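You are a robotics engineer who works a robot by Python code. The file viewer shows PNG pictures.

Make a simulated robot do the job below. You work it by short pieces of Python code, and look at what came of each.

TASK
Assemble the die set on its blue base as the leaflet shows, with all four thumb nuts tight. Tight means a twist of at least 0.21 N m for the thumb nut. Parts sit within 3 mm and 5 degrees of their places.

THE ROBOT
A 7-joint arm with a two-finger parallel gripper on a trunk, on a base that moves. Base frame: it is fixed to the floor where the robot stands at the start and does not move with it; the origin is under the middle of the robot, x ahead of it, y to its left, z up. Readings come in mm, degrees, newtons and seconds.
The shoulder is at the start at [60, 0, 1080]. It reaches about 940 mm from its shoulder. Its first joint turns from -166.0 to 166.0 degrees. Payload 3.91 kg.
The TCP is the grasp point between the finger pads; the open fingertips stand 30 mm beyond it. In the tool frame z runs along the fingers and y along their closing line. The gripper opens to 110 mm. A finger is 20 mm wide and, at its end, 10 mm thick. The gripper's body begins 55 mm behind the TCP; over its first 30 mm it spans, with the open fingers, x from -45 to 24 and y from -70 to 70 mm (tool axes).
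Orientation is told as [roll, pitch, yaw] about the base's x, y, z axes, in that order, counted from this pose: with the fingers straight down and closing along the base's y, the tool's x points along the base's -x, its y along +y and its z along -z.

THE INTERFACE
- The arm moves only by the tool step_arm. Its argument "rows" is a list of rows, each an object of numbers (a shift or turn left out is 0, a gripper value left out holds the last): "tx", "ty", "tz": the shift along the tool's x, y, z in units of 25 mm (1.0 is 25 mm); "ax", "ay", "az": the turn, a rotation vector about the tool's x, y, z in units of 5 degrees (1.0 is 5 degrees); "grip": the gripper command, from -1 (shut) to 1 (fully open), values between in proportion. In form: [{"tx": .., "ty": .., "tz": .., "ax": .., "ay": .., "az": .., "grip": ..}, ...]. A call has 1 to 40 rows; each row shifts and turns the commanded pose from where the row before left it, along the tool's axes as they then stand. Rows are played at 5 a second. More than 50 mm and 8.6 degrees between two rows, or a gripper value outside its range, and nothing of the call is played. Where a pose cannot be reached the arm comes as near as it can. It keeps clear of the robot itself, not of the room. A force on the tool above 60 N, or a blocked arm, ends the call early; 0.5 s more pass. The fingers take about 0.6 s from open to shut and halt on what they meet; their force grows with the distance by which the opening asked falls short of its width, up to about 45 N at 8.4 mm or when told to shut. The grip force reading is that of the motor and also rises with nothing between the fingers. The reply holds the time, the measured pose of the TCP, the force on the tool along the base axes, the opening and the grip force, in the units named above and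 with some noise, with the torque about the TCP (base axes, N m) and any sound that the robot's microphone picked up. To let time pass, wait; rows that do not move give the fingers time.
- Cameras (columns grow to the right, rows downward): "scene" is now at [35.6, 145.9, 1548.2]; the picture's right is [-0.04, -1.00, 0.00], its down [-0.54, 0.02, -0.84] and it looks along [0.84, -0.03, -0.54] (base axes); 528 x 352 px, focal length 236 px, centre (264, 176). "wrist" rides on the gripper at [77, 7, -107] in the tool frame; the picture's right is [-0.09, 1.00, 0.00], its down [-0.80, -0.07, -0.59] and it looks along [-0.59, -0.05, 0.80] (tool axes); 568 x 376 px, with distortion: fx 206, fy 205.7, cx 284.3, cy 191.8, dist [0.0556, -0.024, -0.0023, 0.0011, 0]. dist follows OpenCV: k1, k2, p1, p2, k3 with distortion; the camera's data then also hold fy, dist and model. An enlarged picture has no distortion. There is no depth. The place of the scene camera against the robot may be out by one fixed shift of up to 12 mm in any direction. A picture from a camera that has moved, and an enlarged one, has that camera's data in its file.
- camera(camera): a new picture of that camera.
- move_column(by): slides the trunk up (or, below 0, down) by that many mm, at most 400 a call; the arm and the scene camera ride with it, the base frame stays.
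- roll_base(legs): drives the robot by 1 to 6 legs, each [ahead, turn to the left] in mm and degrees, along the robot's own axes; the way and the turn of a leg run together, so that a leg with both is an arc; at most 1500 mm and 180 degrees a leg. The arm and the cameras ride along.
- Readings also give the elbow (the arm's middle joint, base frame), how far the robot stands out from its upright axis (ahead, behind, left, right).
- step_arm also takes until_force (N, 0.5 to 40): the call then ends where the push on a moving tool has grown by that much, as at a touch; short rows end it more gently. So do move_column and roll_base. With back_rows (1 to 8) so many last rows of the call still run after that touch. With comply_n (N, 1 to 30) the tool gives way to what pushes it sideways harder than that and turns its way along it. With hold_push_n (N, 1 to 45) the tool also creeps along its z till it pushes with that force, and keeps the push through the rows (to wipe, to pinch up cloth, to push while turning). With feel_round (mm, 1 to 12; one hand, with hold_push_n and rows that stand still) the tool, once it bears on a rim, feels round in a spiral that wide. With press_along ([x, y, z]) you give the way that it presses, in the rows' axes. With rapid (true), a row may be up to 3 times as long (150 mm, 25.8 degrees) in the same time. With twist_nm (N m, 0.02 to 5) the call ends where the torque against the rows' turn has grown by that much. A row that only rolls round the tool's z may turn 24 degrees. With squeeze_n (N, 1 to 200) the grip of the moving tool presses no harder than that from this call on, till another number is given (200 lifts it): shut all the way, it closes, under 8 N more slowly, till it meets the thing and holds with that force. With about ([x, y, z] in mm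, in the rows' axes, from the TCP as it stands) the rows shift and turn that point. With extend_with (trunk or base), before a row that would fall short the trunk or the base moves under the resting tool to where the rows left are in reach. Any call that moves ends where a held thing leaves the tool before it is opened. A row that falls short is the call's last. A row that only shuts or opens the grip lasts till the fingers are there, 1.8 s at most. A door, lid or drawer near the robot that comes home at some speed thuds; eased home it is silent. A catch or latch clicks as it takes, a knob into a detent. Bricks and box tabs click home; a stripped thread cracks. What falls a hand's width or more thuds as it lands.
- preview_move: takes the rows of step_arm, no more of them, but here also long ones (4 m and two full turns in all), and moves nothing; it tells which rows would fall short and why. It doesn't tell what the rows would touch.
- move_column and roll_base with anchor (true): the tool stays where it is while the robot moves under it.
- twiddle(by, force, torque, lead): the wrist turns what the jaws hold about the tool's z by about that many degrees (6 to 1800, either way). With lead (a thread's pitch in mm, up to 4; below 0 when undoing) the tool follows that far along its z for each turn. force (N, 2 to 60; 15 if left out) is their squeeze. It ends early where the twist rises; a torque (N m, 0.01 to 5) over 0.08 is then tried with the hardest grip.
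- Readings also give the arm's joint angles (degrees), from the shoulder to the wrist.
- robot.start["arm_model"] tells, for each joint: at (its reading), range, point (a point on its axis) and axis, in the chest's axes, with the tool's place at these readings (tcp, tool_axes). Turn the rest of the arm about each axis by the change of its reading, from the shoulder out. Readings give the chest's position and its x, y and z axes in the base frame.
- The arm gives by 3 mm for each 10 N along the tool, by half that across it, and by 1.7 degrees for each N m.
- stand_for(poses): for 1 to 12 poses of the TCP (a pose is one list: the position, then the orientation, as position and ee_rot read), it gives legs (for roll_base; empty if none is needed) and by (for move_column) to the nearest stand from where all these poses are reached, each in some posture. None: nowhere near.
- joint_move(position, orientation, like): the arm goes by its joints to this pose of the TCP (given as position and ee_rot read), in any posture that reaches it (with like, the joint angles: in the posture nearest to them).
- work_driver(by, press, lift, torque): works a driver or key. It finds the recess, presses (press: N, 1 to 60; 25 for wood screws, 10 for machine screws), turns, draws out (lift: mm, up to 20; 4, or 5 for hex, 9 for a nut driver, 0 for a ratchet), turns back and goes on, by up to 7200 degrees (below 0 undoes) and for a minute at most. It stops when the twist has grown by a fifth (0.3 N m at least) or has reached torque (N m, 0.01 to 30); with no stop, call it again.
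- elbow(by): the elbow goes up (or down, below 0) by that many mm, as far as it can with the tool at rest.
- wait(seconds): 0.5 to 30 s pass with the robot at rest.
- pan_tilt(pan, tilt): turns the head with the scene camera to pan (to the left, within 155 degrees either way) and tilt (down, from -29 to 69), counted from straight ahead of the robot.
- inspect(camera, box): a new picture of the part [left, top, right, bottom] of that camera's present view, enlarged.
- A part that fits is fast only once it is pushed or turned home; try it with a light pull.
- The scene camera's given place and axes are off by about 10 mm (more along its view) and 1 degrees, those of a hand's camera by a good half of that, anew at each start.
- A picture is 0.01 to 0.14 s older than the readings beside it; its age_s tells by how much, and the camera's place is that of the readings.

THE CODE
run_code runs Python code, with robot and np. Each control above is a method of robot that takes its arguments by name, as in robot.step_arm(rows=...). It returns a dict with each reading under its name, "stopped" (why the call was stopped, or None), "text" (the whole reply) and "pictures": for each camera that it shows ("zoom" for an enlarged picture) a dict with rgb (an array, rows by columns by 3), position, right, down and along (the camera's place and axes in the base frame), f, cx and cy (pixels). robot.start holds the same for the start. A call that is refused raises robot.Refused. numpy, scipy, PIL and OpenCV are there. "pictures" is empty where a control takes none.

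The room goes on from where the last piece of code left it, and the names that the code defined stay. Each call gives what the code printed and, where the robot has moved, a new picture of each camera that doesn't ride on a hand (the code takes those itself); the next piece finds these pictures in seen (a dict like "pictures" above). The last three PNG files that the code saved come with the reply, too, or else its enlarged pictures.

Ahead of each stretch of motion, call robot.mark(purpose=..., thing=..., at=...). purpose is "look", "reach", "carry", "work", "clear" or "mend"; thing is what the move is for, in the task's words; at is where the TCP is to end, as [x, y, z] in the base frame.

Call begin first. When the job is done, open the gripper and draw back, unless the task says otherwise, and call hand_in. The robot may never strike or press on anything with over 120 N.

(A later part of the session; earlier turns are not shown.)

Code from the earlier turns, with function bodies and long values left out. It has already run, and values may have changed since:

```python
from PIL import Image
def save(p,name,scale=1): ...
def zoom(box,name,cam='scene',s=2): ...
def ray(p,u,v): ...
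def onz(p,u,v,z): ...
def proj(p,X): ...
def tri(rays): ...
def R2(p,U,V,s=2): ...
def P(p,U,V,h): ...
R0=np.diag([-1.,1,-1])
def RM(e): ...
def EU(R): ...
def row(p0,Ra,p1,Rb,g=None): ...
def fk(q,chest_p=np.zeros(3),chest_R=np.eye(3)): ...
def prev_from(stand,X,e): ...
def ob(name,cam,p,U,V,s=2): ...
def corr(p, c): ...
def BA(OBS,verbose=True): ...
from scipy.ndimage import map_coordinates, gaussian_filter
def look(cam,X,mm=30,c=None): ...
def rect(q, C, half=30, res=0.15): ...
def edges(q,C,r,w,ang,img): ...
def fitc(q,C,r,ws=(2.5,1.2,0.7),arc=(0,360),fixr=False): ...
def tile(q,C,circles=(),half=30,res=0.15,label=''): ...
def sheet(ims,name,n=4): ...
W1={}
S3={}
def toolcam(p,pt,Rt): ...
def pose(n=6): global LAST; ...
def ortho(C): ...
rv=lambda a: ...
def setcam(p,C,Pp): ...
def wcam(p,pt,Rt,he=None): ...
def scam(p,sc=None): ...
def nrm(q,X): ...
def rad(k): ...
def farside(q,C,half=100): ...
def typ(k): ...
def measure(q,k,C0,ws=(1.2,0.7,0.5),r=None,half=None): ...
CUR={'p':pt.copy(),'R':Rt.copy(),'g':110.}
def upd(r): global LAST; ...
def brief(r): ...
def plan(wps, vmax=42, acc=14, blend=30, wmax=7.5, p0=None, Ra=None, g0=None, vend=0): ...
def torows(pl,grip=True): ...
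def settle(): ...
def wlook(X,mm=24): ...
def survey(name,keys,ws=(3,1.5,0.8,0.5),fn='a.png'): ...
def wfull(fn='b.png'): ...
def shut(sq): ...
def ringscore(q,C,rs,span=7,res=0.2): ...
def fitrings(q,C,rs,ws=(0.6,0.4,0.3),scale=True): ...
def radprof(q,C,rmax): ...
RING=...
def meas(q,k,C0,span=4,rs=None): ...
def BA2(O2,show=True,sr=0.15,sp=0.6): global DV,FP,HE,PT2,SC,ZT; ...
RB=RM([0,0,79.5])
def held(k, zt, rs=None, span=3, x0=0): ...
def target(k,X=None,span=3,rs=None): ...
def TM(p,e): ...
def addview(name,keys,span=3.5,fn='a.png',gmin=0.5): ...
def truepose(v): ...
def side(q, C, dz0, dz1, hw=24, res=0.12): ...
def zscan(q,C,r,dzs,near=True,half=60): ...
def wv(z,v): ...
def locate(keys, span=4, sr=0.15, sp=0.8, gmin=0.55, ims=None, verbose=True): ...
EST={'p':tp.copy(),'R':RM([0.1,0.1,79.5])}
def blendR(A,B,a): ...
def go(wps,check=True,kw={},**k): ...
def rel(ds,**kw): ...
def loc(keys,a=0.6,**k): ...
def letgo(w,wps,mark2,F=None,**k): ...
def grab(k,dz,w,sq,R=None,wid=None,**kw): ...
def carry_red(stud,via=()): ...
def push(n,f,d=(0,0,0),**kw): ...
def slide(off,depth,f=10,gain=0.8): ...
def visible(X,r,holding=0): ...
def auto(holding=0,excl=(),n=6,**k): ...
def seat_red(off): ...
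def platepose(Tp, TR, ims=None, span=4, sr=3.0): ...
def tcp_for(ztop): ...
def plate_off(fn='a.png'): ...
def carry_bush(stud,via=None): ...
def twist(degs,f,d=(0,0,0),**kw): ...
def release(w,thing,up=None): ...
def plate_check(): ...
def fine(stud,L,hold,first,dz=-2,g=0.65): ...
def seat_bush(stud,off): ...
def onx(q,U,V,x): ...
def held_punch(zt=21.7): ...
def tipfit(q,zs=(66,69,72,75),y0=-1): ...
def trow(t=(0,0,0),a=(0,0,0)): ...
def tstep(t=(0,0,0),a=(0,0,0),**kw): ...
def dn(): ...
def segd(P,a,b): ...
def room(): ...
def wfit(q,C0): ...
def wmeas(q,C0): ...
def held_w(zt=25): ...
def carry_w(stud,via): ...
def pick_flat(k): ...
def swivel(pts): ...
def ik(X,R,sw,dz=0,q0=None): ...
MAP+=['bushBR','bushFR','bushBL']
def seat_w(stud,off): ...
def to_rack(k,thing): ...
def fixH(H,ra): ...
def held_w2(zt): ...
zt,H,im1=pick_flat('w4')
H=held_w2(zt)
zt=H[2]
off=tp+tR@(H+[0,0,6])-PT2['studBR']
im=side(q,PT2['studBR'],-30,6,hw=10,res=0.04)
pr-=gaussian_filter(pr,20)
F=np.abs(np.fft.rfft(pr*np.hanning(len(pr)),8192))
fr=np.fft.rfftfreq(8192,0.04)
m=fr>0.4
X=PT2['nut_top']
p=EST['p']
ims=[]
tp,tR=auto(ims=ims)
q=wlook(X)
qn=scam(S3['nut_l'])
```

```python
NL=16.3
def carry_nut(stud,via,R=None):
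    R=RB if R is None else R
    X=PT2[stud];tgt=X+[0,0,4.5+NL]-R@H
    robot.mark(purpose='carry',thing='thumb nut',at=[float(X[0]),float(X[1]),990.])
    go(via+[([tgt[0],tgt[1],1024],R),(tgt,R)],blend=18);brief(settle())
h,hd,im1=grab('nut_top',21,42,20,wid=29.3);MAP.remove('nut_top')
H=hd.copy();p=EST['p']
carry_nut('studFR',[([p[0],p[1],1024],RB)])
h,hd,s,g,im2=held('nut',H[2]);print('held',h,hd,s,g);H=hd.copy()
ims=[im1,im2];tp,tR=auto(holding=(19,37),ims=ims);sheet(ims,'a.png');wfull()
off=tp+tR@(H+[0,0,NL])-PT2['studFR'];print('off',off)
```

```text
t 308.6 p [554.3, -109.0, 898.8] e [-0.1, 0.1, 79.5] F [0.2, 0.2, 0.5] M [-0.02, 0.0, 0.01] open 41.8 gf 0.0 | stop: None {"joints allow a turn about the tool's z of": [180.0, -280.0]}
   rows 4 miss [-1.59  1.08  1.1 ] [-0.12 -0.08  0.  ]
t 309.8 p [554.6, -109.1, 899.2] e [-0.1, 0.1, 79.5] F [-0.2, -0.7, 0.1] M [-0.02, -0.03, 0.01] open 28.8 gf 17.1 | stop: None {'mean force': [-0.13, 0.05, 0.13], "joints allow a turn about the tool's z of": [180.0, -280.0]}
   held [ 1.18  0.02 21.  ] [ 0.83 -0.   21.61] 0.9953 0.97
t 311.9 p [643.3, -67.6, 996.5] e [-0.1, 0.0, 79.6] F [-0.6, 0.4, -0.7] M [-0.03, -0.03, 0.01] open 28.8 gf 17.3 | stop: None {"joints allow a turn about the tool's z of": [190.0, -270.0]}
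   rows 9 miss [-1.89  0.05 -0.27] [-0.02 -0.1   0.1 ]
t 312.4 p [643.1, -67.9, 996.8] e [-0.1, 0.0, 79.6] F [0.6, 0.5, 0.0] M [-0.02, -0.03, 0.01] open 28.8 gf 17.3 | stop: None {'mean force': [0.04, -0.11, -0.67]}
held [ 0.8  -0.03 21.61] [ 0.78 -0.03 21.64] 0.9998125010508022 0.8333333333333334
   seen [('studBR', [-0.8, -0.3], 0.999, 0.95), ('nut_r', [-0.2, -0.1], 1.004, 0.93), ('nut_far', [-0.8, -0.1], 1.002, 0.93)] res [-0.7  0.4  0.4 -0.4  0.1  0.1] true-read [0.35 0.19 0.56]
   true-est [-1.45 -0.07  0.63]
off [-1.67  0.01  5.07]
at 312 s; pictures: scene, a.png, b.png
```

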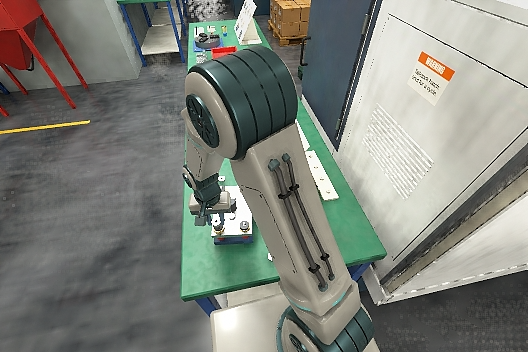

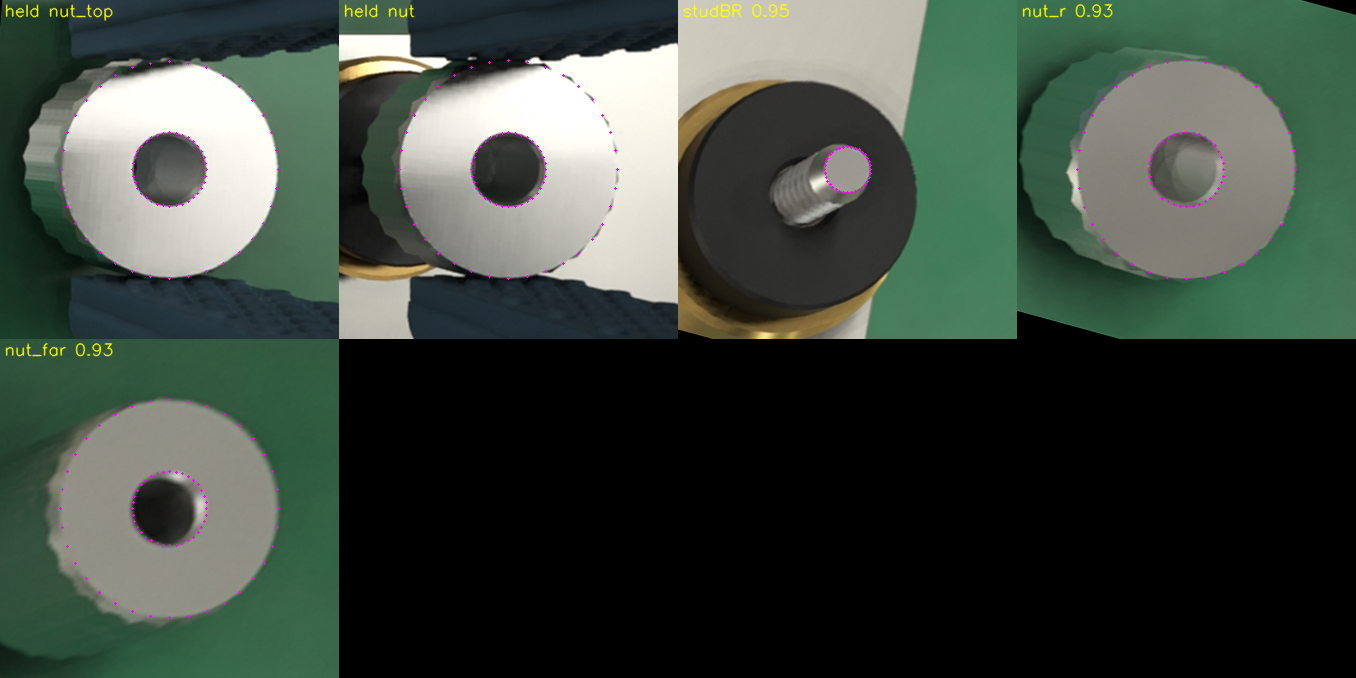

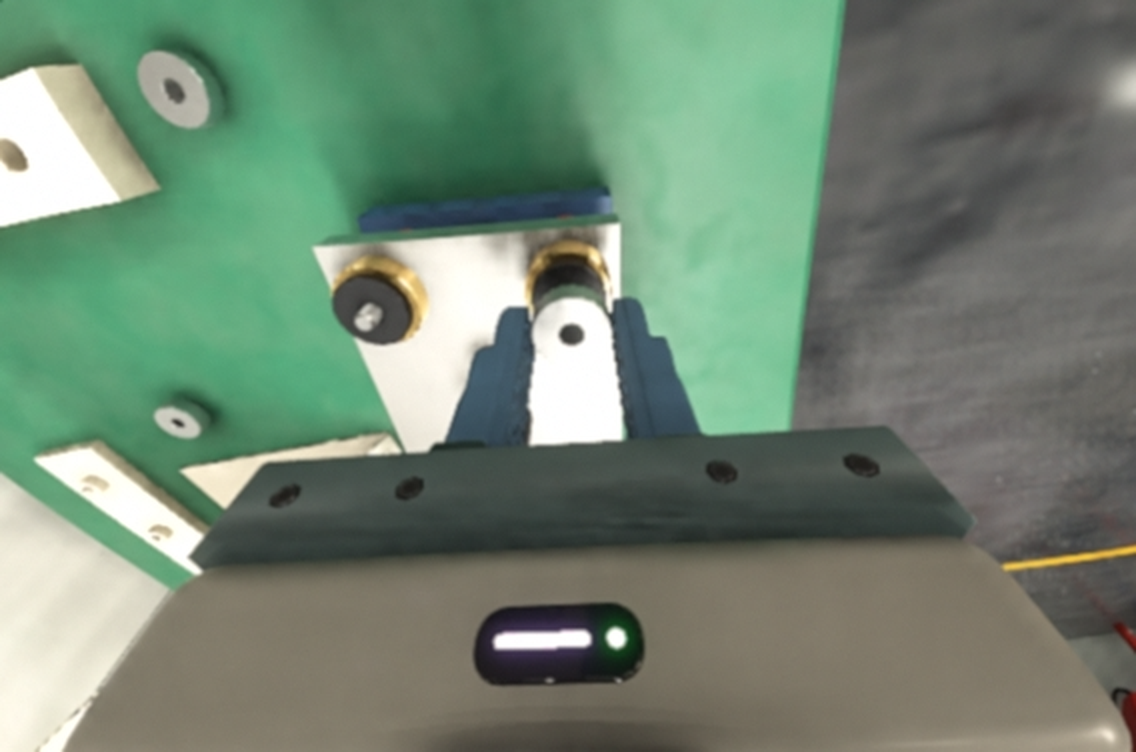

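```python
off=fine('studFR',NL,(19,37),off,dz=-2,g=0.7)
push(5,4,d=(-0.45*off[0],-0.45*off[1],-0.5));brief(settle())
h,hd,s,g,im2=held('nut',H[2]);print('held',h,hd,s,g)
ims=[im2];tp,tR=auto(holding=(19,37),ims=ims);sheet(ims,'a.png')
print('bottom-stud',tp+tR@(hd+[0,0,NL])-PT2['studFR'])
```

```text
t 312.9 p [644.4, -68.2, 995.8] e [-0.1, 0.0, 79.6] F [-0.9, -0.2, -1.0] M [0.0, 0.02, 0.02] open 28.8 gf 17.2 | stop: None {"joints allow a turn about the tool's z of": [190.0, -270.0]}
   seen [('studBR', [-0.4, 0.3], 1.007, 0.93), ('nut_r', [0.2, -0.1], 1.009, 0.96), ('nut_far', [0.5, 0.7], 1.007, 0.91)] res [-0.5  0.   0.3  0.  -0.  -0.1] true-read [ 0.79  0.02 -0.56]
   true-est [-0.01 -0.49  0.13]
off [ 0.07 -0.46  2.95]
t 314.8 p [644.6, -68.5, 990.3] e [-0.1, 0.0, 79.6] F [0.9, -0.8, 3.2] M [-0.03, -0.01, -0.01] open 28.8 gf 16.9 | stop: None {'mean force': [-0.38, 0.03, 0.51], "joints allow a turn about the tool's z of": [190.0, -270.0]}
t 315.3 p [644.6, -68.5, 990.3] e [0.0, 0.0, 79.6] F [0.5, 0.0, 3.2] M [-0.05, 0.04, 0.04] open 28.8 gf 16.5 | stop: None {'mean force': [0.49, -0.36, 2.98]}
held [ 1.01  0.01 21.64] [ 0.77 -0.01 22.07] 0.9967005698039598 0.8541666666666666
   seen [('studBR', [-0.1, -0.2], 1.006, 0.91), ('nut_r', [0.3, -0.7], 1.007, 0.9), ('nut_far', [0.5, 0.0], 1.007, 0.91)] res [-0.2  0.   0.1  0.1 -0.1 -0.2] true-read [ 0.47  0.5  -0.48]
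   true-est [-0.1  -0.22 -0.48]
bottom-stud [-0.12 -0.23 -2.9 ]
at 315 s; pictures: scene, a.png
```

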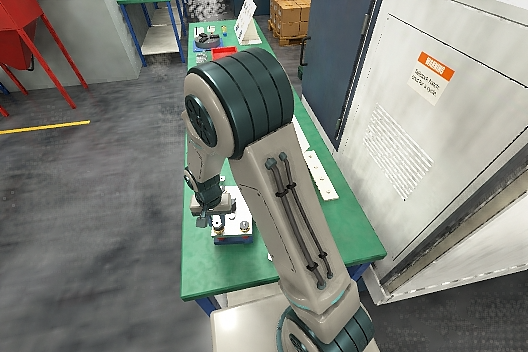

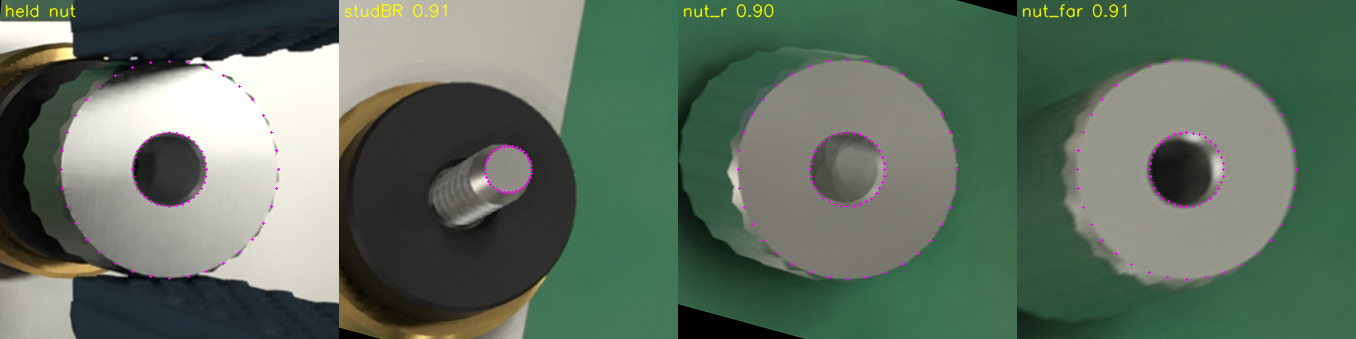

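```python
robot.mark(purpose='work',thing='thumb nut',at=[645.0,-68.4,984.])
r=upd(robot.twiddle(by=360,force=15,torque=0.3,lead=1.25));print(r['text'])
brief(settle())
def nut_height(stud,zt=22,keys=None):
    h,hd,s,g,im2=held('nut',zt,span=4);print('held',h,hd,round(s,4),round(g,2))
    ims=[im2];tp,tR=(auto(holding=(19,37),ims=ims,excl=(stud,)) if keys is None else loc(keys,ims=ims));sheet(ims,'a.png')
    t=tp+tR@hd;print('nut top',t,'off',(t-PT2[stud])[:2]);return t
t=nut_height('studFR');wfull();
```

```text
t: 341.7
position: [643.9, -69.8, 987.5]
ee_rot: [-0.1, 0.2, 80.3]
wrist_force: [-0.5, -0.9, 0.0]
mean force: [0.08, -0.15, 0.38]
moment: [0.01, -0.01, 0.01]
opening: 44.8
grip_force: 0.0
joint angles: [-27.4, 26.7, -1.4, 124.9, 1.6, 28.5, 34.6]
elbow: [730.3, -248.2, 1482.6]
trunk travel left (down, up): [-606.0, 4.0]
robot x, y, heading: [821.4, -496.2, 89.7]
stands out: [481.0, 253.0, 258.0, 258.0]
chest position: [822.5, -492.3, 1161.6]
chest axes: [[0.0015, 1.0, 0.0], [-1.0, 0.0015, -0.0001], [-0.0001, 0.0, 1.0]]
head pan, tilt: [-14.1, 48.0]
stops so far: 1
fingers rolled: 360.0
strokes: 4
t 342.2 p [643.9, -69.8, 987.5] e [-0.1, 0.2, 80.3] F [0.2, 0.0, -0.2] M [0.02, -0.01, -0.02] open 44.8 gf 0.0 | stop: None {'mean force': [0.31, 0.23, -0.12]}
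held [-0.6  -0.18 22.  ] [-0.38 -0.16 21.61] 1.003 0.85
   seen [('studBR', [-1.2, -0.7], 0.999, 0.95), ('nut_r', [-0.3, -0.4], 1.004, 0.94), ('nut_far', [-1.4, -0.1], 1.002, 0.91)] res [-0.7  0.6  0.4 -0.3 -0.  -0.1] true-read [0.8  0.73 0.5 ]
   true-est [-0.4  -1.15 -2.01]
nut top [644.93 -68.75 966.4 ] off [-0.11 -0.28]
at 342 s; pictures: scene, a.png, b.png
```

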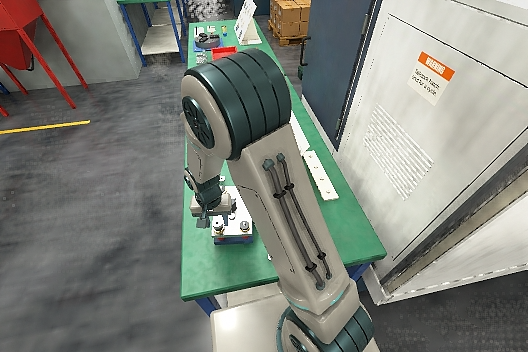

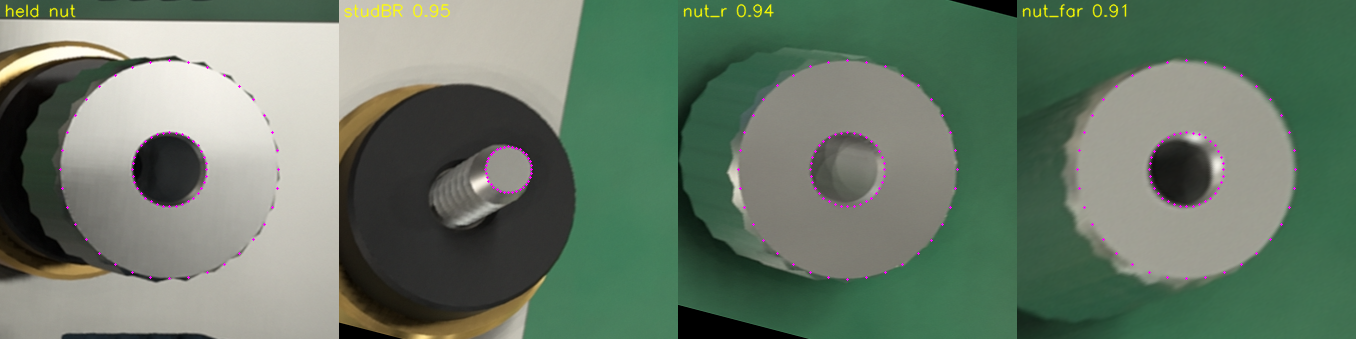

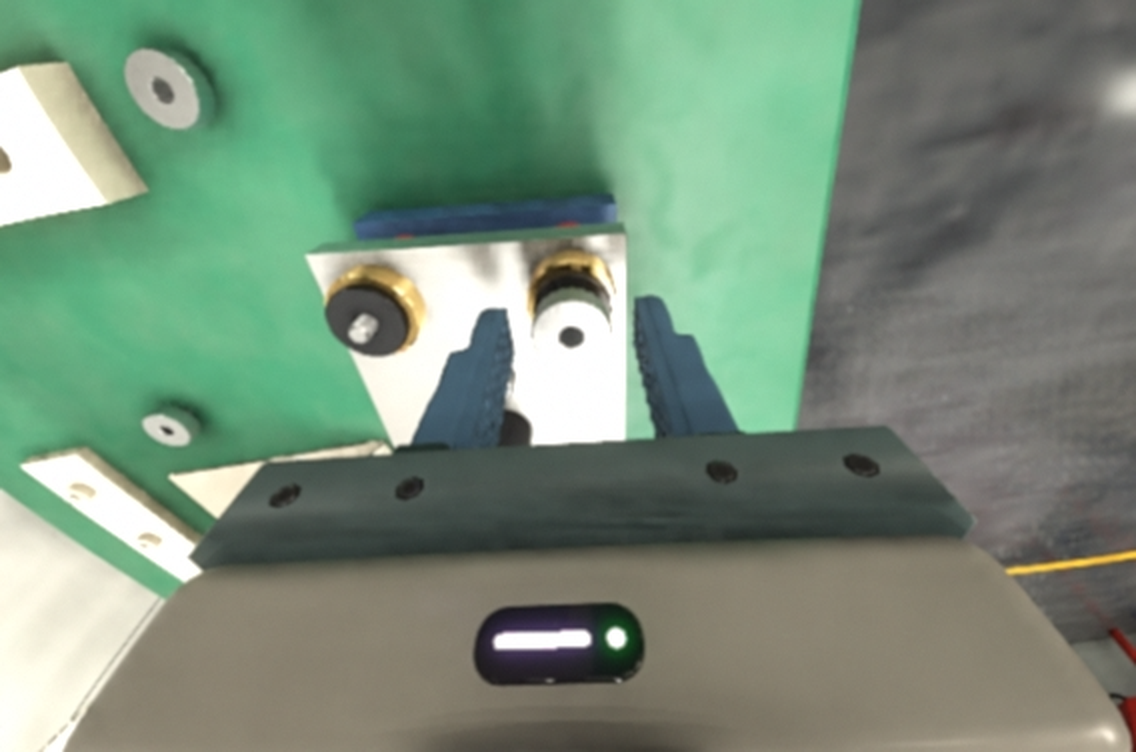

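```python
def rolls(deg,step=23.5):
    n=max(int(np.ceil(abs(deg)/step))+1,2);w=np.ones(n);w[0]=w[-1]=0.5;w=w/w.sum()*deg
    return [{'az':float(a/5)} for a in w]
def q7(): return LAST['joint angles'][6]
def stroke(first=False,lim=156,sq=15,tw=0.1,most=400,dz=0.):
    if first: rows=[{'grip':-1.}] if LAST['opening']>33 else []
    else:
        back=-min(q7()+lim,most)
        rows=[{'grip':40/55-1}]+([trow((0,0,dz))] if dz else [])+rolls(back)+[{'grip':-1.}]
    if rows:
        r=upd(robot.step_arm(rows=rows,squeeze_n=sq));brief(r);assert not r['stopped'] and 27<r['opening']<32
    a=q7();d=min(lim-a,most)
    r=upd(robot.step_arm(rows=rolls(d),twist_nm=tw));brief(r);print('   turned',round(q7()-a),'asked',round(d),r['joint angles'])
    return q7()-a,r['stopped']
tot,s=stroke(first=True)
d,s=stroke(dz=0.8);tot+=d;print(tot)
```

```text
t 343.8 p [644.1, -69.7, 988.0] e [-0.1, 0.2, 80.2] F [0.0, -0.7, 0.6] M [-0.03, 0.0, 0.02] open 29.1 gf 12.9 | stop: None {'mean force': [0.15, -0.01, 0.08], "joints allow a turn about the tool's z of": [190.0, -270.0]}
t 346.1 p [644.2, -67.9, 986.5] e [-0.1, 0.1, -41.5] F [0.5, -0.5, -4.4] M [0.0, -0.04, -0.08] open 28.8 gf 12.7 | stop: None {"joints allow a turn about the tool's z of": [70.0, -360.0]}
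   turned 95 asked 121 [-53.6, 30.6, -32.5, 124.8, 30.8, 32.5, 129.6]
t 351.6 p [643.9, -69.8, 988.3] e [0.1, 0.0, -115.8] F [1.2, -0.3, 4.2] M [0.01, -0.03, -0.02] open 29.2 gf 12.5 | stop: None {"joints allow a turn about the tool's z of": [360.0, -100.0]}
t 354.4 p [645.6, -69.7, 987.7] e [0.0, -0.1, -6.1] F [3.0, -1.0, -0.9] M [0.06, -0.1, 0.03] open 29.2 gf 12.7 | stop: None {"joints allow a turn about the tool's z of": [110.0, -350.0]}
   turned 196 asked 250 [-46.6, 28.9, -24.0, 124.9, 22.8, 30.5, 101.4]
290.4
at 354 s; pictures: scene
```

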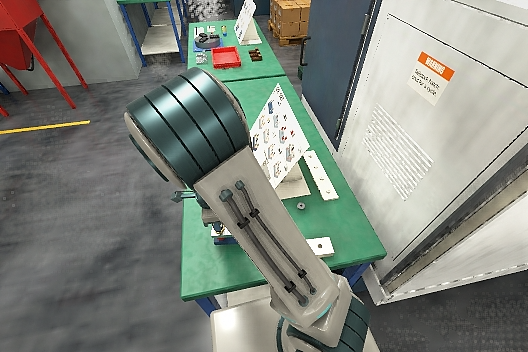

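```python
PHI={'v':86.}
def sync_phi():
    y=80-LAST['ee_rot'][2];PHI['v']=y+360*round((PHI['v']-y)/360)
def stroke(first=False,lo=-190,hi=130,sq=15,tw=0.1,dz=0.):
    if first: rows=[{'grip':-1.}] if LAST['opening']>33 else []
    else: rows=[{'grip':40/55-1}]+([trow((0,0,dz))] if dz else [])+rolls(lo-PHI['v'])+[{'grip':-1.}]
    if rows:
        r=upd(robot.step_arm(rows=rows,squeeze_n=sq));brief(r);assert not r['stopped'] and 27<r['opening']<32
        if not first: PHI['v']=lo
    sync_phi();a=PHI['v']
    r=upd(robot.step_arm(rows=rolls(hi-a),twist_nm=tw));brief(r)
    if r['stopped']:
        d=(80-r['ee_rot'][2]-a)%360;PHI['v']=a+(d if d<350 else d-360)
    else: PHI['v']=hi;sync_phi()
    print('   turned',round(PHI['v']-a),r['joint angles']);return PHI['v']-a,r['stopped']
tot=732
for i in range(2):
    d,s=stroke(dz=1.0);tot+=d;print('total',tot)
    if s: break
```

```text
t 359.1 p [644.5, -69.7, 987.0] e [0.0, 0.0, -90.1] F [1.1, 0.8, 0.0] M [-0.01, 0.0, -0.01] open 29.0 gf 13.0 | stop: None {"joints allow a turn about the tool's z of": [360.0, -80.0]}
t 362.7 p [643.4, -69.2, 985.7] e [0.0, 0.4, -50.3] F [-1.4, 3.9, 0.2] M [0.11, 0.01, 0.03] open 29.0 gf 12.6 | stop: None {"joints allow a turn about the tool's z of": [60.0, -360.0]}
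   turned 320 [-55.5, 31.5, -34.7, 125.2, 34.0, 32.3, 135.5]
total 1052.2
t 368.0 p [645.6, -70.1, 985.8] e [0.1, 0.0, -89.5] F [-0.2, -0.1, 0.3] M [0.0, -0.01, 0.01] open 29.0 gf 12.2 | stop: None {"joints allow a turn about the tool's z of": [360.0, -80.0]}
t 371.4 p [646.1, -69.5, 985.6] e [-0.1, -0.3, -50.1] F [2.6, -2.4, -0.3] M [-0.11, -0.01, 0.03] open 29.0 gf 12.6 | stop: None {"joints allow a turn about the tool's z of": [60.0, -360.0]}
   turned 321 [-55.6, 32.0, -35.1, 124.7, 33.8, 33.3, 135.5]
total 1372.8000000000002
at 371 s; pictures: scene
```

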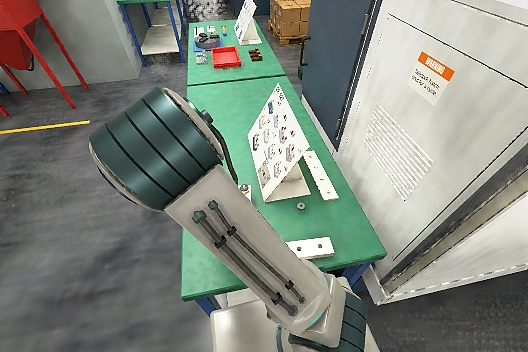

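```python
d,s=stroke(dz=1.0,lo=-170);tot+=d;print('total',tot,s)
brief(settle())
t=nut_height('studFR');wfull();
```

```text
t 376.3 p [643.5, -69.5, 983.1] e [0.2, 0.1, -110.3] F [0.7, 0.4, -0.3] M [-0.02, -0.02, 0.04] open 29.4 gf 13.0 | stop: None {"joints allow a turn about the tool's z of": [360.0, -100.0]}
t 378.0 p [641.9, -68.6, 984.8] e [0.2, -0.2, 155.0] F [0.6, 1.7, 1.3] M [-0.02, 0.03, -0.15] open 29.4 gf 13.0 | stop: stopped in row 6: the torque grew by the amount asked; the commanded pose is now the measured one {"joints allow a turn about the tool's z of": [270.0, -190.0], 'stopped in row 6': 'the torque grew by the amount asked; the commanded pose is now the measured one'}
   turned 95 [-11.2, 28.4, 17.5, 124.8, -16.4, 29.0, -24.0]
total 1467.5000000000002 stopped in row 6: the torque grew by the amount asked; the commanded pose is now the measured one
t 378.5 p [641.9, -68.6, 984.8] e [0.2, -0.2, 155.5] F [-1.0, 0.5, 2.1] M [0.01, 0.08, -0.08] open 29.2 gf 12.7 | stop: None {'mean force': [-0.89, 0.57, 1.42]}
held [ 1.17 -0.02 22.  ] [ 1.   -0.03 22.3 ] 0.9977 0.78
   seen [('studBR', [-2.2, -0.4], 1.007, 1.0), ('studFL', [-2.8, -0.1], 1.01, 0.94), ('studBL', [-2.4, 0.2], 1.008, 0.72), ('nut_l', [-2.9, 0.1], 1.004, 0.91)] res [-0.   0.1 -0.7  0.   0.2 -0.2  0.2 -0. ] true-read [ 2.28  0.65 -0.44]
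   true-est [-0.69  0.66 -4.45]
nut top [645.   -68.38 962.05] off [-0.04  0.09]
at 378 s; pictures: scene, a.png, b.png
```

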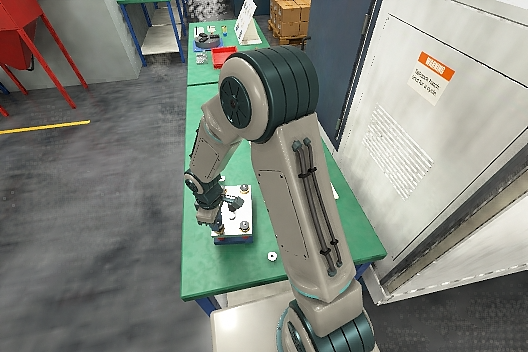

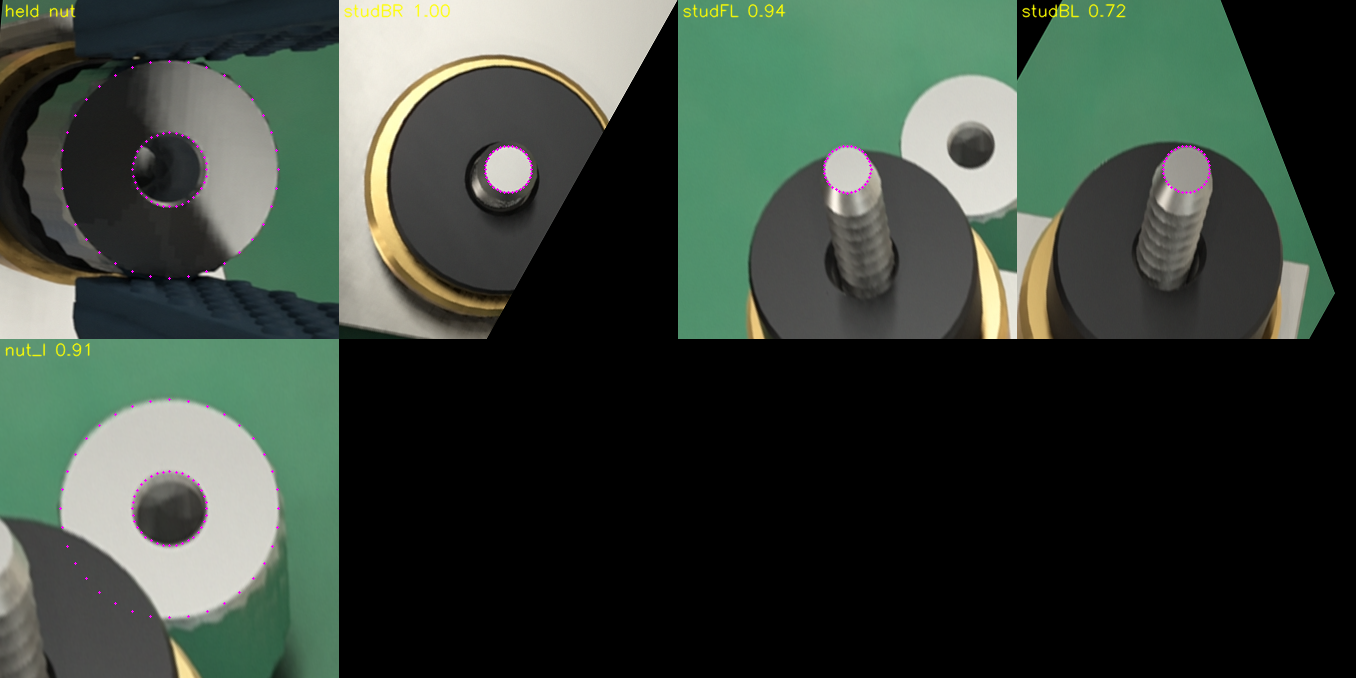

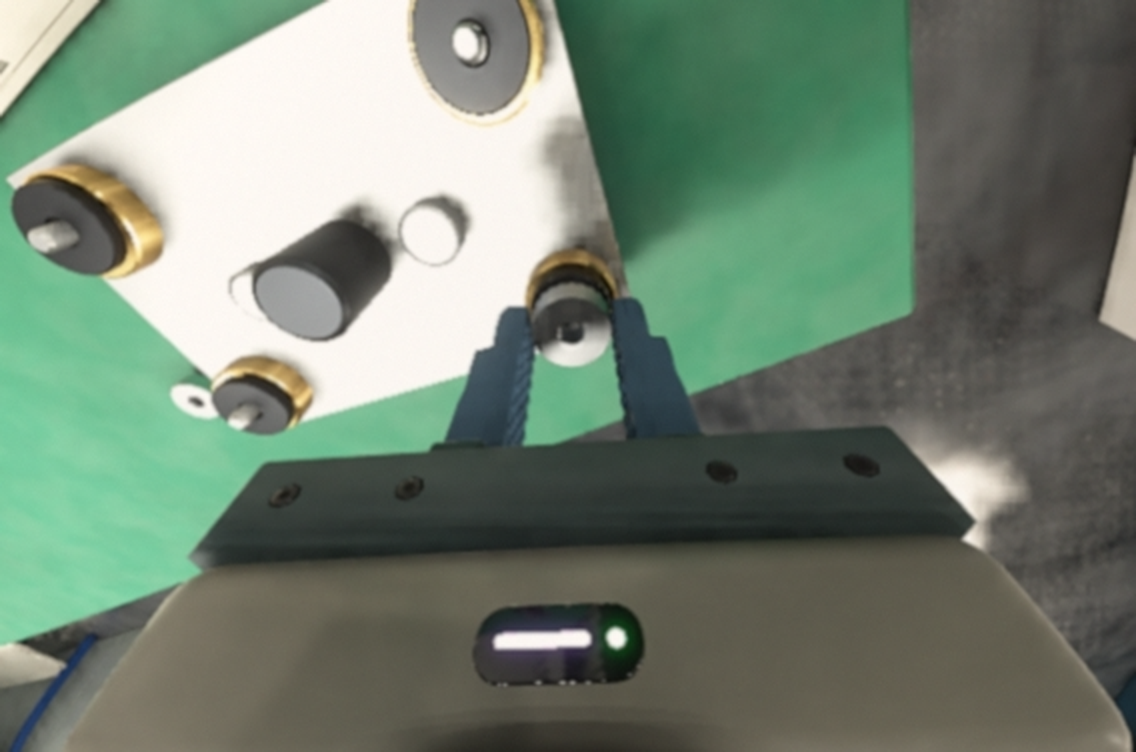

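```python
robot.mark(purpose='work',thing='thumb nut',at=[641.9,-68.6,984.8])
r=upd(robot.step_arm(rows=[{'grip':-1.}]+[{'az':0.6}]*25,squeeze_n=200,twist_nm=0.24));brief(r)
sync_phi();print(PHI)
```

```text
t 381.6 p [643.9, -68.8, 983.1] e [0.2, -0.4, 134.5] F [-1.2, 0.1, 0.5] M [0.01, 0.04, -0.16] open 28.4 gf 44.0 | stop: stopped in row 9: the torque grew by the amount asked; the commanded pose is now the measured one {"joints allow a turn about the tool's z of": [250.0, -210.0], 'stopped in row 9': 'the torque grew by the amount asked; the commanded pose is now the measured one'}
{'v': -54.5}
at 382 s; pictures: scene
```

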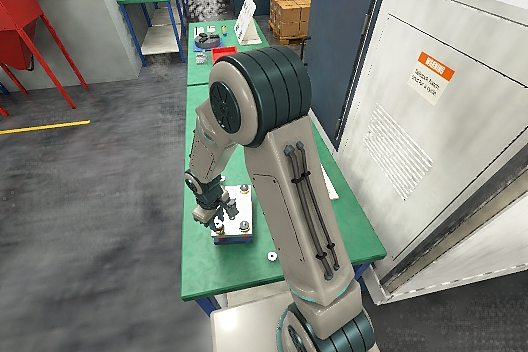

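```python
r=upd(robot.step_arm(rows=[{'az':0.2}]*3+[{'az':0.}]*2));brief(r)
sync_phi();print(PHI)
```

```text
t 383.4 p [643.9, -68.8, 983.1] e [0.2, -0.4, 132.5] F [0.7, -1.4, -2.6] M [0.04, 0.0, 0.12] open 28.4 gf 43.1 | stop: None {'mean force': [0.54, -0.57, -0.31], "joints allow a turn about the tool's z of": [250.0, -210.0]}
{'v': -52.5}
at 383 s; pictures: scene
```

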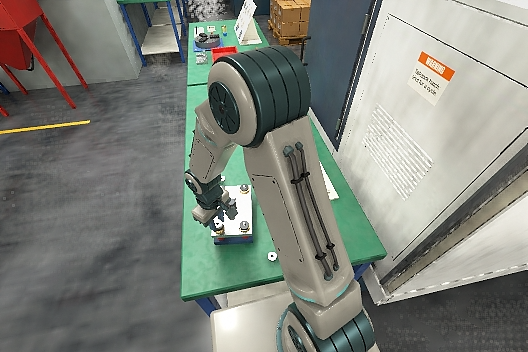

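```python
for i in range(6):
    r=upd(robot.step_arm(rows=[{'az':0.2}]*2));print(r['ee_rot'],r['moment'],r['wrist_force'],[l for l in r['text'].split('\n') if 'sound' in l or 'heard' in l])
    if r['moment'][2]>=0.28: break
sync_phi();print(PHI)
```

```text
[0.2, -0.4, 131.0] [-0.01, 0.02, 0.29] [-1.2, 0.1, -3.8] []
{'v': -51.0}
at 384 s; pictures: scene
```

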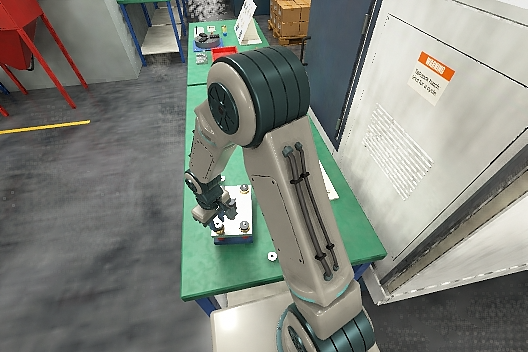

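```python
for i in range(3):
    r=upd(robot.wait(seconds=0.5));print(r['ee_rot'],r['moment'],r['wrist_force'],r['position'])
z=wlook(PT2['studFR']+[0,0,7]);save(z,'a.png') if False else None
from PIL import Image
Image.fromarray(z['rgb']).save('a.png')
```

```text
[0.3, -0.4, 130.6] [0.01, 0.0, 0.27] [-1.9, 0.6, -3.6] [643.9, -68.7, 983.1]
[0.2, -0.4, 130.5] [0.06, 0.01, 0.15] [-2.3, 0.0, -2.9] [643.9, -68.7, 983.1]
[0.1, -0.4, 130.4] [0.02, 0.01, 0.12] [-3.0, -0.8, -3.5] [643.9, -68.7, 983.1]
at 386 s; pictures: scene, a.png
```

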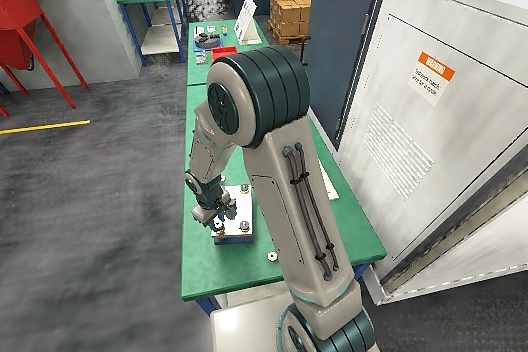

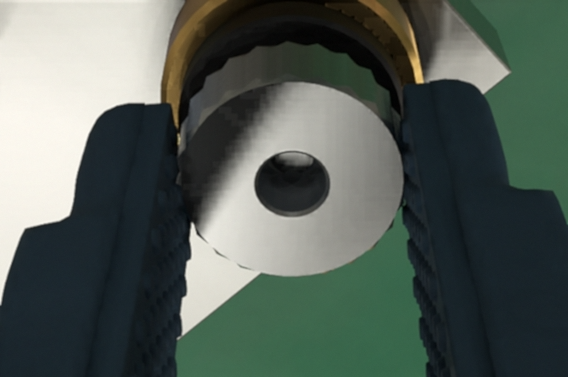

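```python
for i in range(6):
    r=upd(robot.step_arm(rows=[{'az':0.3}]*2));print(r['t'],r['ee_rot'],r['moment'],r['wrist_force'],r['opening'])
    if r['moment'][2]>=0.33: break
sync_phi();print(PHI);print(r['text'])
```

```text
386.2 [0.1, -0.4, 127.6] [0.01, 0.02, 0.29] [-1.1, -0.2, -3.3] 28.4
386.8 [0.1, -0.2, 124.7] [0.0, -0.02, 0.26] [1.6, -2.3, -3.6] 28.4
387.6 [0.3, -0.3, 121.4] [0.01, 0.02, 0.26] [1.8, -1.0, -2.4] 28.4
388.3 [0.4, -0.3, 118.7] [0.01, 0.02, 0.32] [0.0, -0.7, -0.8] 28.4
389.0 [0.4, -0.3, 115.7] [0.07, 0.02, 0.35] [1.3, -0.3, -0.1] 28.4
{'v': -35.7}
t: 389.0
position: [644.0, -68.4, 983.2]
ee_rot: [0.4, -0.3, 115.7]
wrist_force: [1.3, -0.3, -0.1]
moment: [0.07, 0.02, 0.35]
opening: 28.4
grip_force: 43.9
joint angles: [-19.7, 27.4, 7.4, 124.9, -6.6, 27.8, 6.3]
elbow: [746.8, -237.1, 1482.4]
joints allow a turn about the tool's z of: [230.0, -230.0]
trunk travel left (down, up): [-606.0, 4.0]
robot x, y, heading: [821.4, -496.2, 89.7]
stands out: [483.0, 253.0, 258.0, 258.0]
chest position: [822.1, -493.2, 1160.3]
chest axes: [[0.0014, 1.0, -0.0001], [-1.0, 0.0014, -0.0001], [-0.0001, 0.0001, 1.0]]
head pan, tilt: [-14.1, 48.0]
stops so far: 1
at 389 s; pictures: scene
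```

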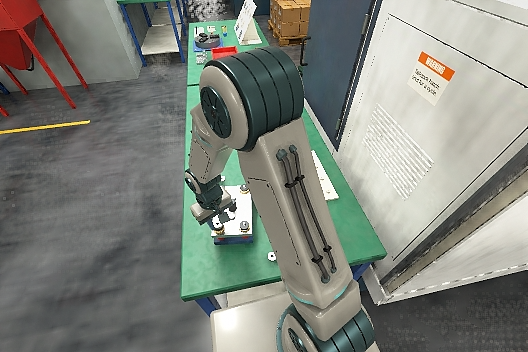

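```python
def leafclear(p,R):
    A=np.array([825.6,44,863.]);B=np.array([972,34,1122.]);E=np.array([A+(B-A)*t for t in np.linspace(0,1,80)]+[B+np.array([15,420,0.])*t for t in np.linspace(0,0.5,40)])
    L=(E-p)@R
    lo=np.array([-45,-70,-85.]);hi=np.array([24,70,-55.])
    d1=np.linalg.norm(np.maximum(np.maximum(lo-L,L-hi),0),axis=1).min()
    z=np.clip(L[:,2],-330,-85);d2=np.sqrt(L[:,0]**2+L[:,1]**2+(L[:,2]-z)**2).min()
    return round(d1),round(d2)
X=PT2['nut_far']
for e in ([0,0,80],[0,-8,85],[0,-10,85],[0,-10,92],[0,-12,90],[0,-14,90]):
    R=RM(e);p=X+[0,0,-4.5]-25.5*R[:,2];print(e,p,leafclear(p,R),leafclear(p-35*R[:,2],R))
```

```text
[0, 0, 80] [954.79 -15.95 897.7 ] (1, 51) (0, 51)
[0, -8, 85] [954.48 -19.49 897.45] (18, 79) (21, 79)
[0, -10, 85] [954.41 -20.36 897.31] (21, 85) (26, 85)
[0, -10, 92] [954.95 -20.38 897.31] (28, 86) (33, 86)
[0, -12, 90] [954.79 -21.26 897.14] (29, 92) (35, 92)
[0, -14, 90] [954.79 -22.12 896.94] (32, 97) (39, 97)
at 389 s; pictures: none, as the robot has not moved
```

```python
EST['p']=CUR['p'].copy();EST['R']=CUR['R'].copy()
MAP.remove('studFR');PT2['nutFR']=np.array([645,-68.5,961.9])
RT=RM([0,-12,90]);X=PT2['nut_far'];GP=X+[0,0,-4.5]-25.5*RT[:,2];HV=GP-34*RT[:,2]+[0,-6,0]
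p=CUR['p'].copy()
wps=[([p[0],p[1],1026],RM([0,0,113]),48),([800,-95,1026],RM([0,-6,100]),48),([945,-75,985],RT,48),(HV,RT,48)]
pl=plan(wps,p0=EST['p'],Ra=EST['R'],g0=42,blend=30)
print(len(pl),min(leafclear(a,b)[0] for a,b,_ in pl),min(leafclear(a,b)[1] for a,b,_ in pl))
print(np.array([a for a,b,_ in pl]).round(0))
print(robot.preview_move(rows=torows(pl))['text'])
```

```text
14 41 97
[[ 644.  -68.  983.]
 [ 644.  -68.  993.]
 [ 646.  -69. 1015.]
 [ 679.  -74. 1026.]
 [ 719.  -81. 1026.]
 [ 758.  -88. 1026.]
 [ 798.  -93. 1024.]
 [ 837.  -90. 1015.]
 [ 876.  -85. 1005.]
 [ 914.  -79.  994.]
 [ 945.  -66.  974.]
 [ 951.  -50.  951.]
 [ 954.  -39.  936.]
 [ 955.  -34.  930.]]
every row is in reach
at 389 s; pictures: scene
```

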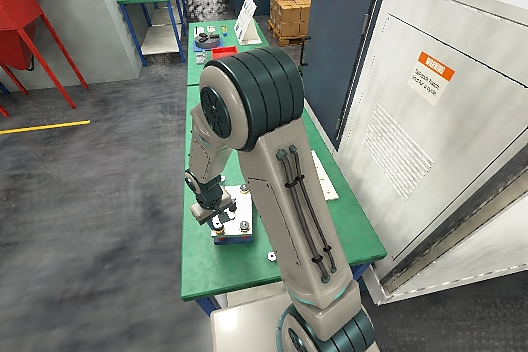

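```python
letgo(48,wps,('thumb nut','thumb nut',GP),F=[0,0,0],blend=30,kw={})
brief(settle());room()
ims=[];tp,tR=auto(ims=ims);sheet(ims,'a.png')
w=robot.camera(camera='wrist')['pictures']['wrist'];Image.fromarray(w['rgb']).resize((1136,752),Image.LANCZOS).save('b.png')
```

```text
t 390.0 p [644.1, -67.5, 985.1] e [0.3, -0.3, 115.0] F [0.9, 0.2, 0.3] M [-0.01, -0.03, -0.03] open 48.5 gf 0.1 | stop: None {'mean force': [0.33, -0.28, -0.82], "joints allow a turn about the tool's z of": [230.0, -230.0]}
t 393.1 p [957.9, -35.9, 931.0] e [0.1, -12.2, 89.4] F [-0.4, 0.4, 0.0] M [0.0, -0.01, 0.0] open 48.5 gf 0.0 | stop: None {"joints allow a turn about the tool's z of": [270.0, -220.0]}
   rows 13 miss [ 3.11 -1.58  0.6 ] [ 0.2   0.1  -0.58]
t 393.6 p [957.9, -36.2, 931.3] e [0.1, -12.2, 89.4] F [-1.0, -0.7, -0.5] M [-0.01, 0.0, -0.02] open 48.5 gf 0.1 | stop: None {'mean force': [0.04, 0.31, 0.05]}
   elbow [ 927.96 -214.94 1455.29] wrist [ 956.55  -80.67 1131.13] leaflet to forearm axis 116 to tool axis 101
   seen [('nut_far', [0.2, 0.2], 1.005, 0.95), ('studBL', [-0.0, 1.2], 1.037, 0.68)] res [-0.1  0.2  0.1 -0.1] true-read [-0.18 -0.17 -0.01]
   true-est [ 2.46 -1.81  0.8 ]
at 394 s; pictures: scene, a.png, b.png
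```

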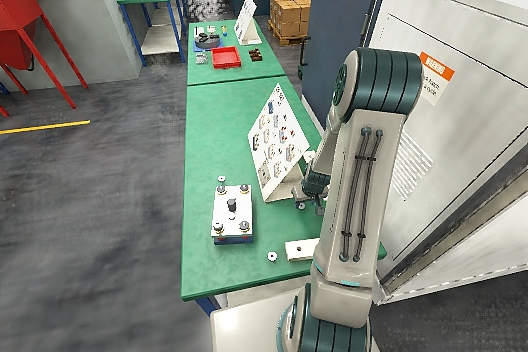

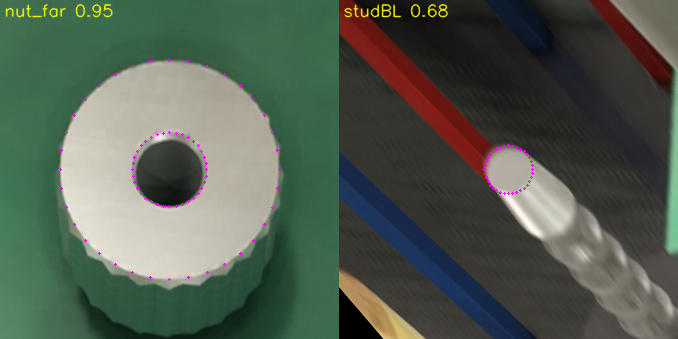

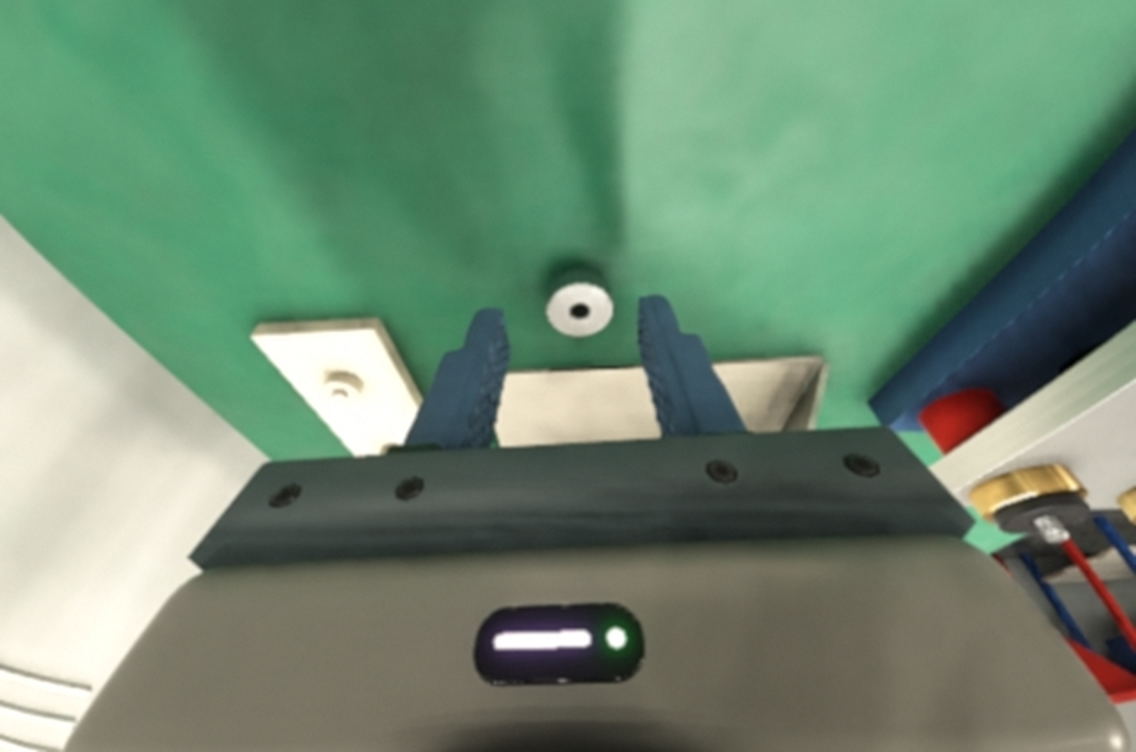

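```python
def held2(k,Rw,c0,span=3):
    # level part held in a leaning tool; centre of its top in tool axes
    p,R=CUR['p'],CUR['R'];z=wlook(p+R@c0);q=wcam(z,np.zeros(3),Rw)
    C,s,g=meas(q,k,Rw@c0,span=span)
    Cd=q['position']+(C-q['position'])/s
    return Rw.T@C,Rw.T@Cd,s,g,tile(q,C,[(C,r*s) for r in RING[typ(k)]],half=22,res=0.13,label='held '+k)
go([(GP,RT,42)],vmax=20,acc=8,kw=dict(until_force=8));assert not LAST['stopped']
shut(20)
c0=RT.T@(PT2['nut_far']-GP);h,hd,s,g,im=held2('nut',RT,c0);print(c0,h,hd,s,g);sheet([im],'a.png')
```

```text
t 395.5 p [955.3, -23.5, 896.0] e [0.1, -12.2, 89.4] F [0.7, -1.2, 0.2] M [-0.03, 0.0, 0.0] open 42.1 gf 0.0 | stop: None {"joints allow a turn about the tool's z of": [270.0, -230.0]}
   rows 5 miss [ 0.51 -2.24 -1.14] [ 0.2   0.1  -0.58]
t 396.8 p [955.1, -23.4, 895.9] e [0.1, -12.2, 89.4] F [0.8, -0.4, 0.2] M [-0.02, 0.0, -0.02] open 28.9 gf 18.0 | stop: None {'mean force': [-0.15, 0.06, -0.18], "joints allow a turn about the tool's z of": [270.0, -230.0]}
[-0.94  0.   21.1 ] [-3.39 -0.03 21.62] [-2.89  0.01 20.79] 1.0064639037119794 0.9375
at 397 s; pictures: scene, a.png
```

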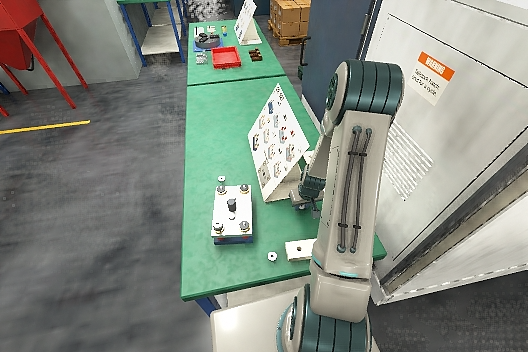

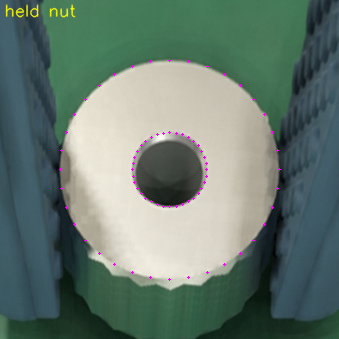

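```python
H=hd.copy();MAP.remove('nut_far')
X=PT2['studBL'];tgt=X+[0,0,4.5+NL]-RT@H
wps=[([952,-45,945],RT),([850,-50,1020],RT),([tgt[0],tgt[1],1026],RT),(tgt,RT)]
pl=plan(wps,p0=EST['p'],Ra=EST['R'],blend=25)
print(len(pl),[leafclear(a,b) for a,b,_ in pl]);print(np.array([a for a,b,_ in pl]).round(0))
assert min(leafclear(a,b)[0] for a,b,_ in pl)>=27
robot.mark(purpose='carry',thing='thumb nut',at=[float(tgt[0]),float(tgt[1]),987.])
go(wps,blend=25);brief(settle());room()
h,hd,s,g,im=held2('nut',RT,H);print(h,hd,s,g);ims=[im]
tp,tR=auto(holding=(17,39),ims=ims);sheet(ims,'a.png')
ax=RT.T@[0,0,-1.]
off=tp+tR@(hd+NL*ax)-X;print('off',off)
w=robot.camera(camera='wrist')['pictures']['wrist'];Image.fromarray(w['rgb']).resize((1136,752),Image.LANCZOS).save('b.png')
```

```text
13 [(29, 92), (33, 94), (41, 98), (51, 101), (52, 104), (52, 119), (54, 138), (55, 141), (72, 150), (91, 166), (100, 177), (93, 170), (89, 167)]
[[ 955.  -22.  897.]
 [ 954.  -25.  905.]
 [ 953.  -35.  924.]
 [ 940.  -45.  953.]
 [ 910.  -47.  976.]
 [ 879.  -49.  998.]
 [ 848.  -43. 1018.]
 [ 822.  -17. 1022.]
 [ 798.   12. 1023.]
 [ 774.   41. 1025.]
 [ 757.   60. 1019.]
 [ 756.   62. 1002.]
 [ 756.   62.  995.]]
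t 399.7 p [756.4, 61.5, 993.7] e [0.1, -12.2, 89.4] F [0.9, -0.6, -0.2] M [-0.01, 0.0, -0.03] open 28.9 gf 17.2 | stop: None {"joints allow a turn about the tool's z of": [220.0, -240.0]}
   rows 12 miss [ 0.51 -0.88 -1.18] [ 0.2   0.1  -0.58]
t 400.2 p [756.5, 61.7, 993.9] e [0.1, -12.2, 89.4] F [0.3, -0.8, -1.3] M [-0.03, -0.01, 0.02] open 28.9 gf 18.0 | stop: None {'mean force': [-0.03, -0.04, -0.57]}
   elbow [ 770.75 -206.78 1463.54] wrist [ 755.75   17.88 1192.94] leaflet to forearm axis 224 to tool axis 133
[-2.8  -0.03 20.77] [-2.82 -0.03 20.81] 0.9996667708563731 1.0
   seen [('studFL', [-0.7, 0.5], 1.01, 0.95)] res [-0.1 -0.1] true-read [ 0.41 -0.2  -0.27]
   true-est [ 0.94 -0.75 -1.07]
off [ 1.1  -0.83  3.23]
at 400 s; pictures: scene, a.png, b.png
```

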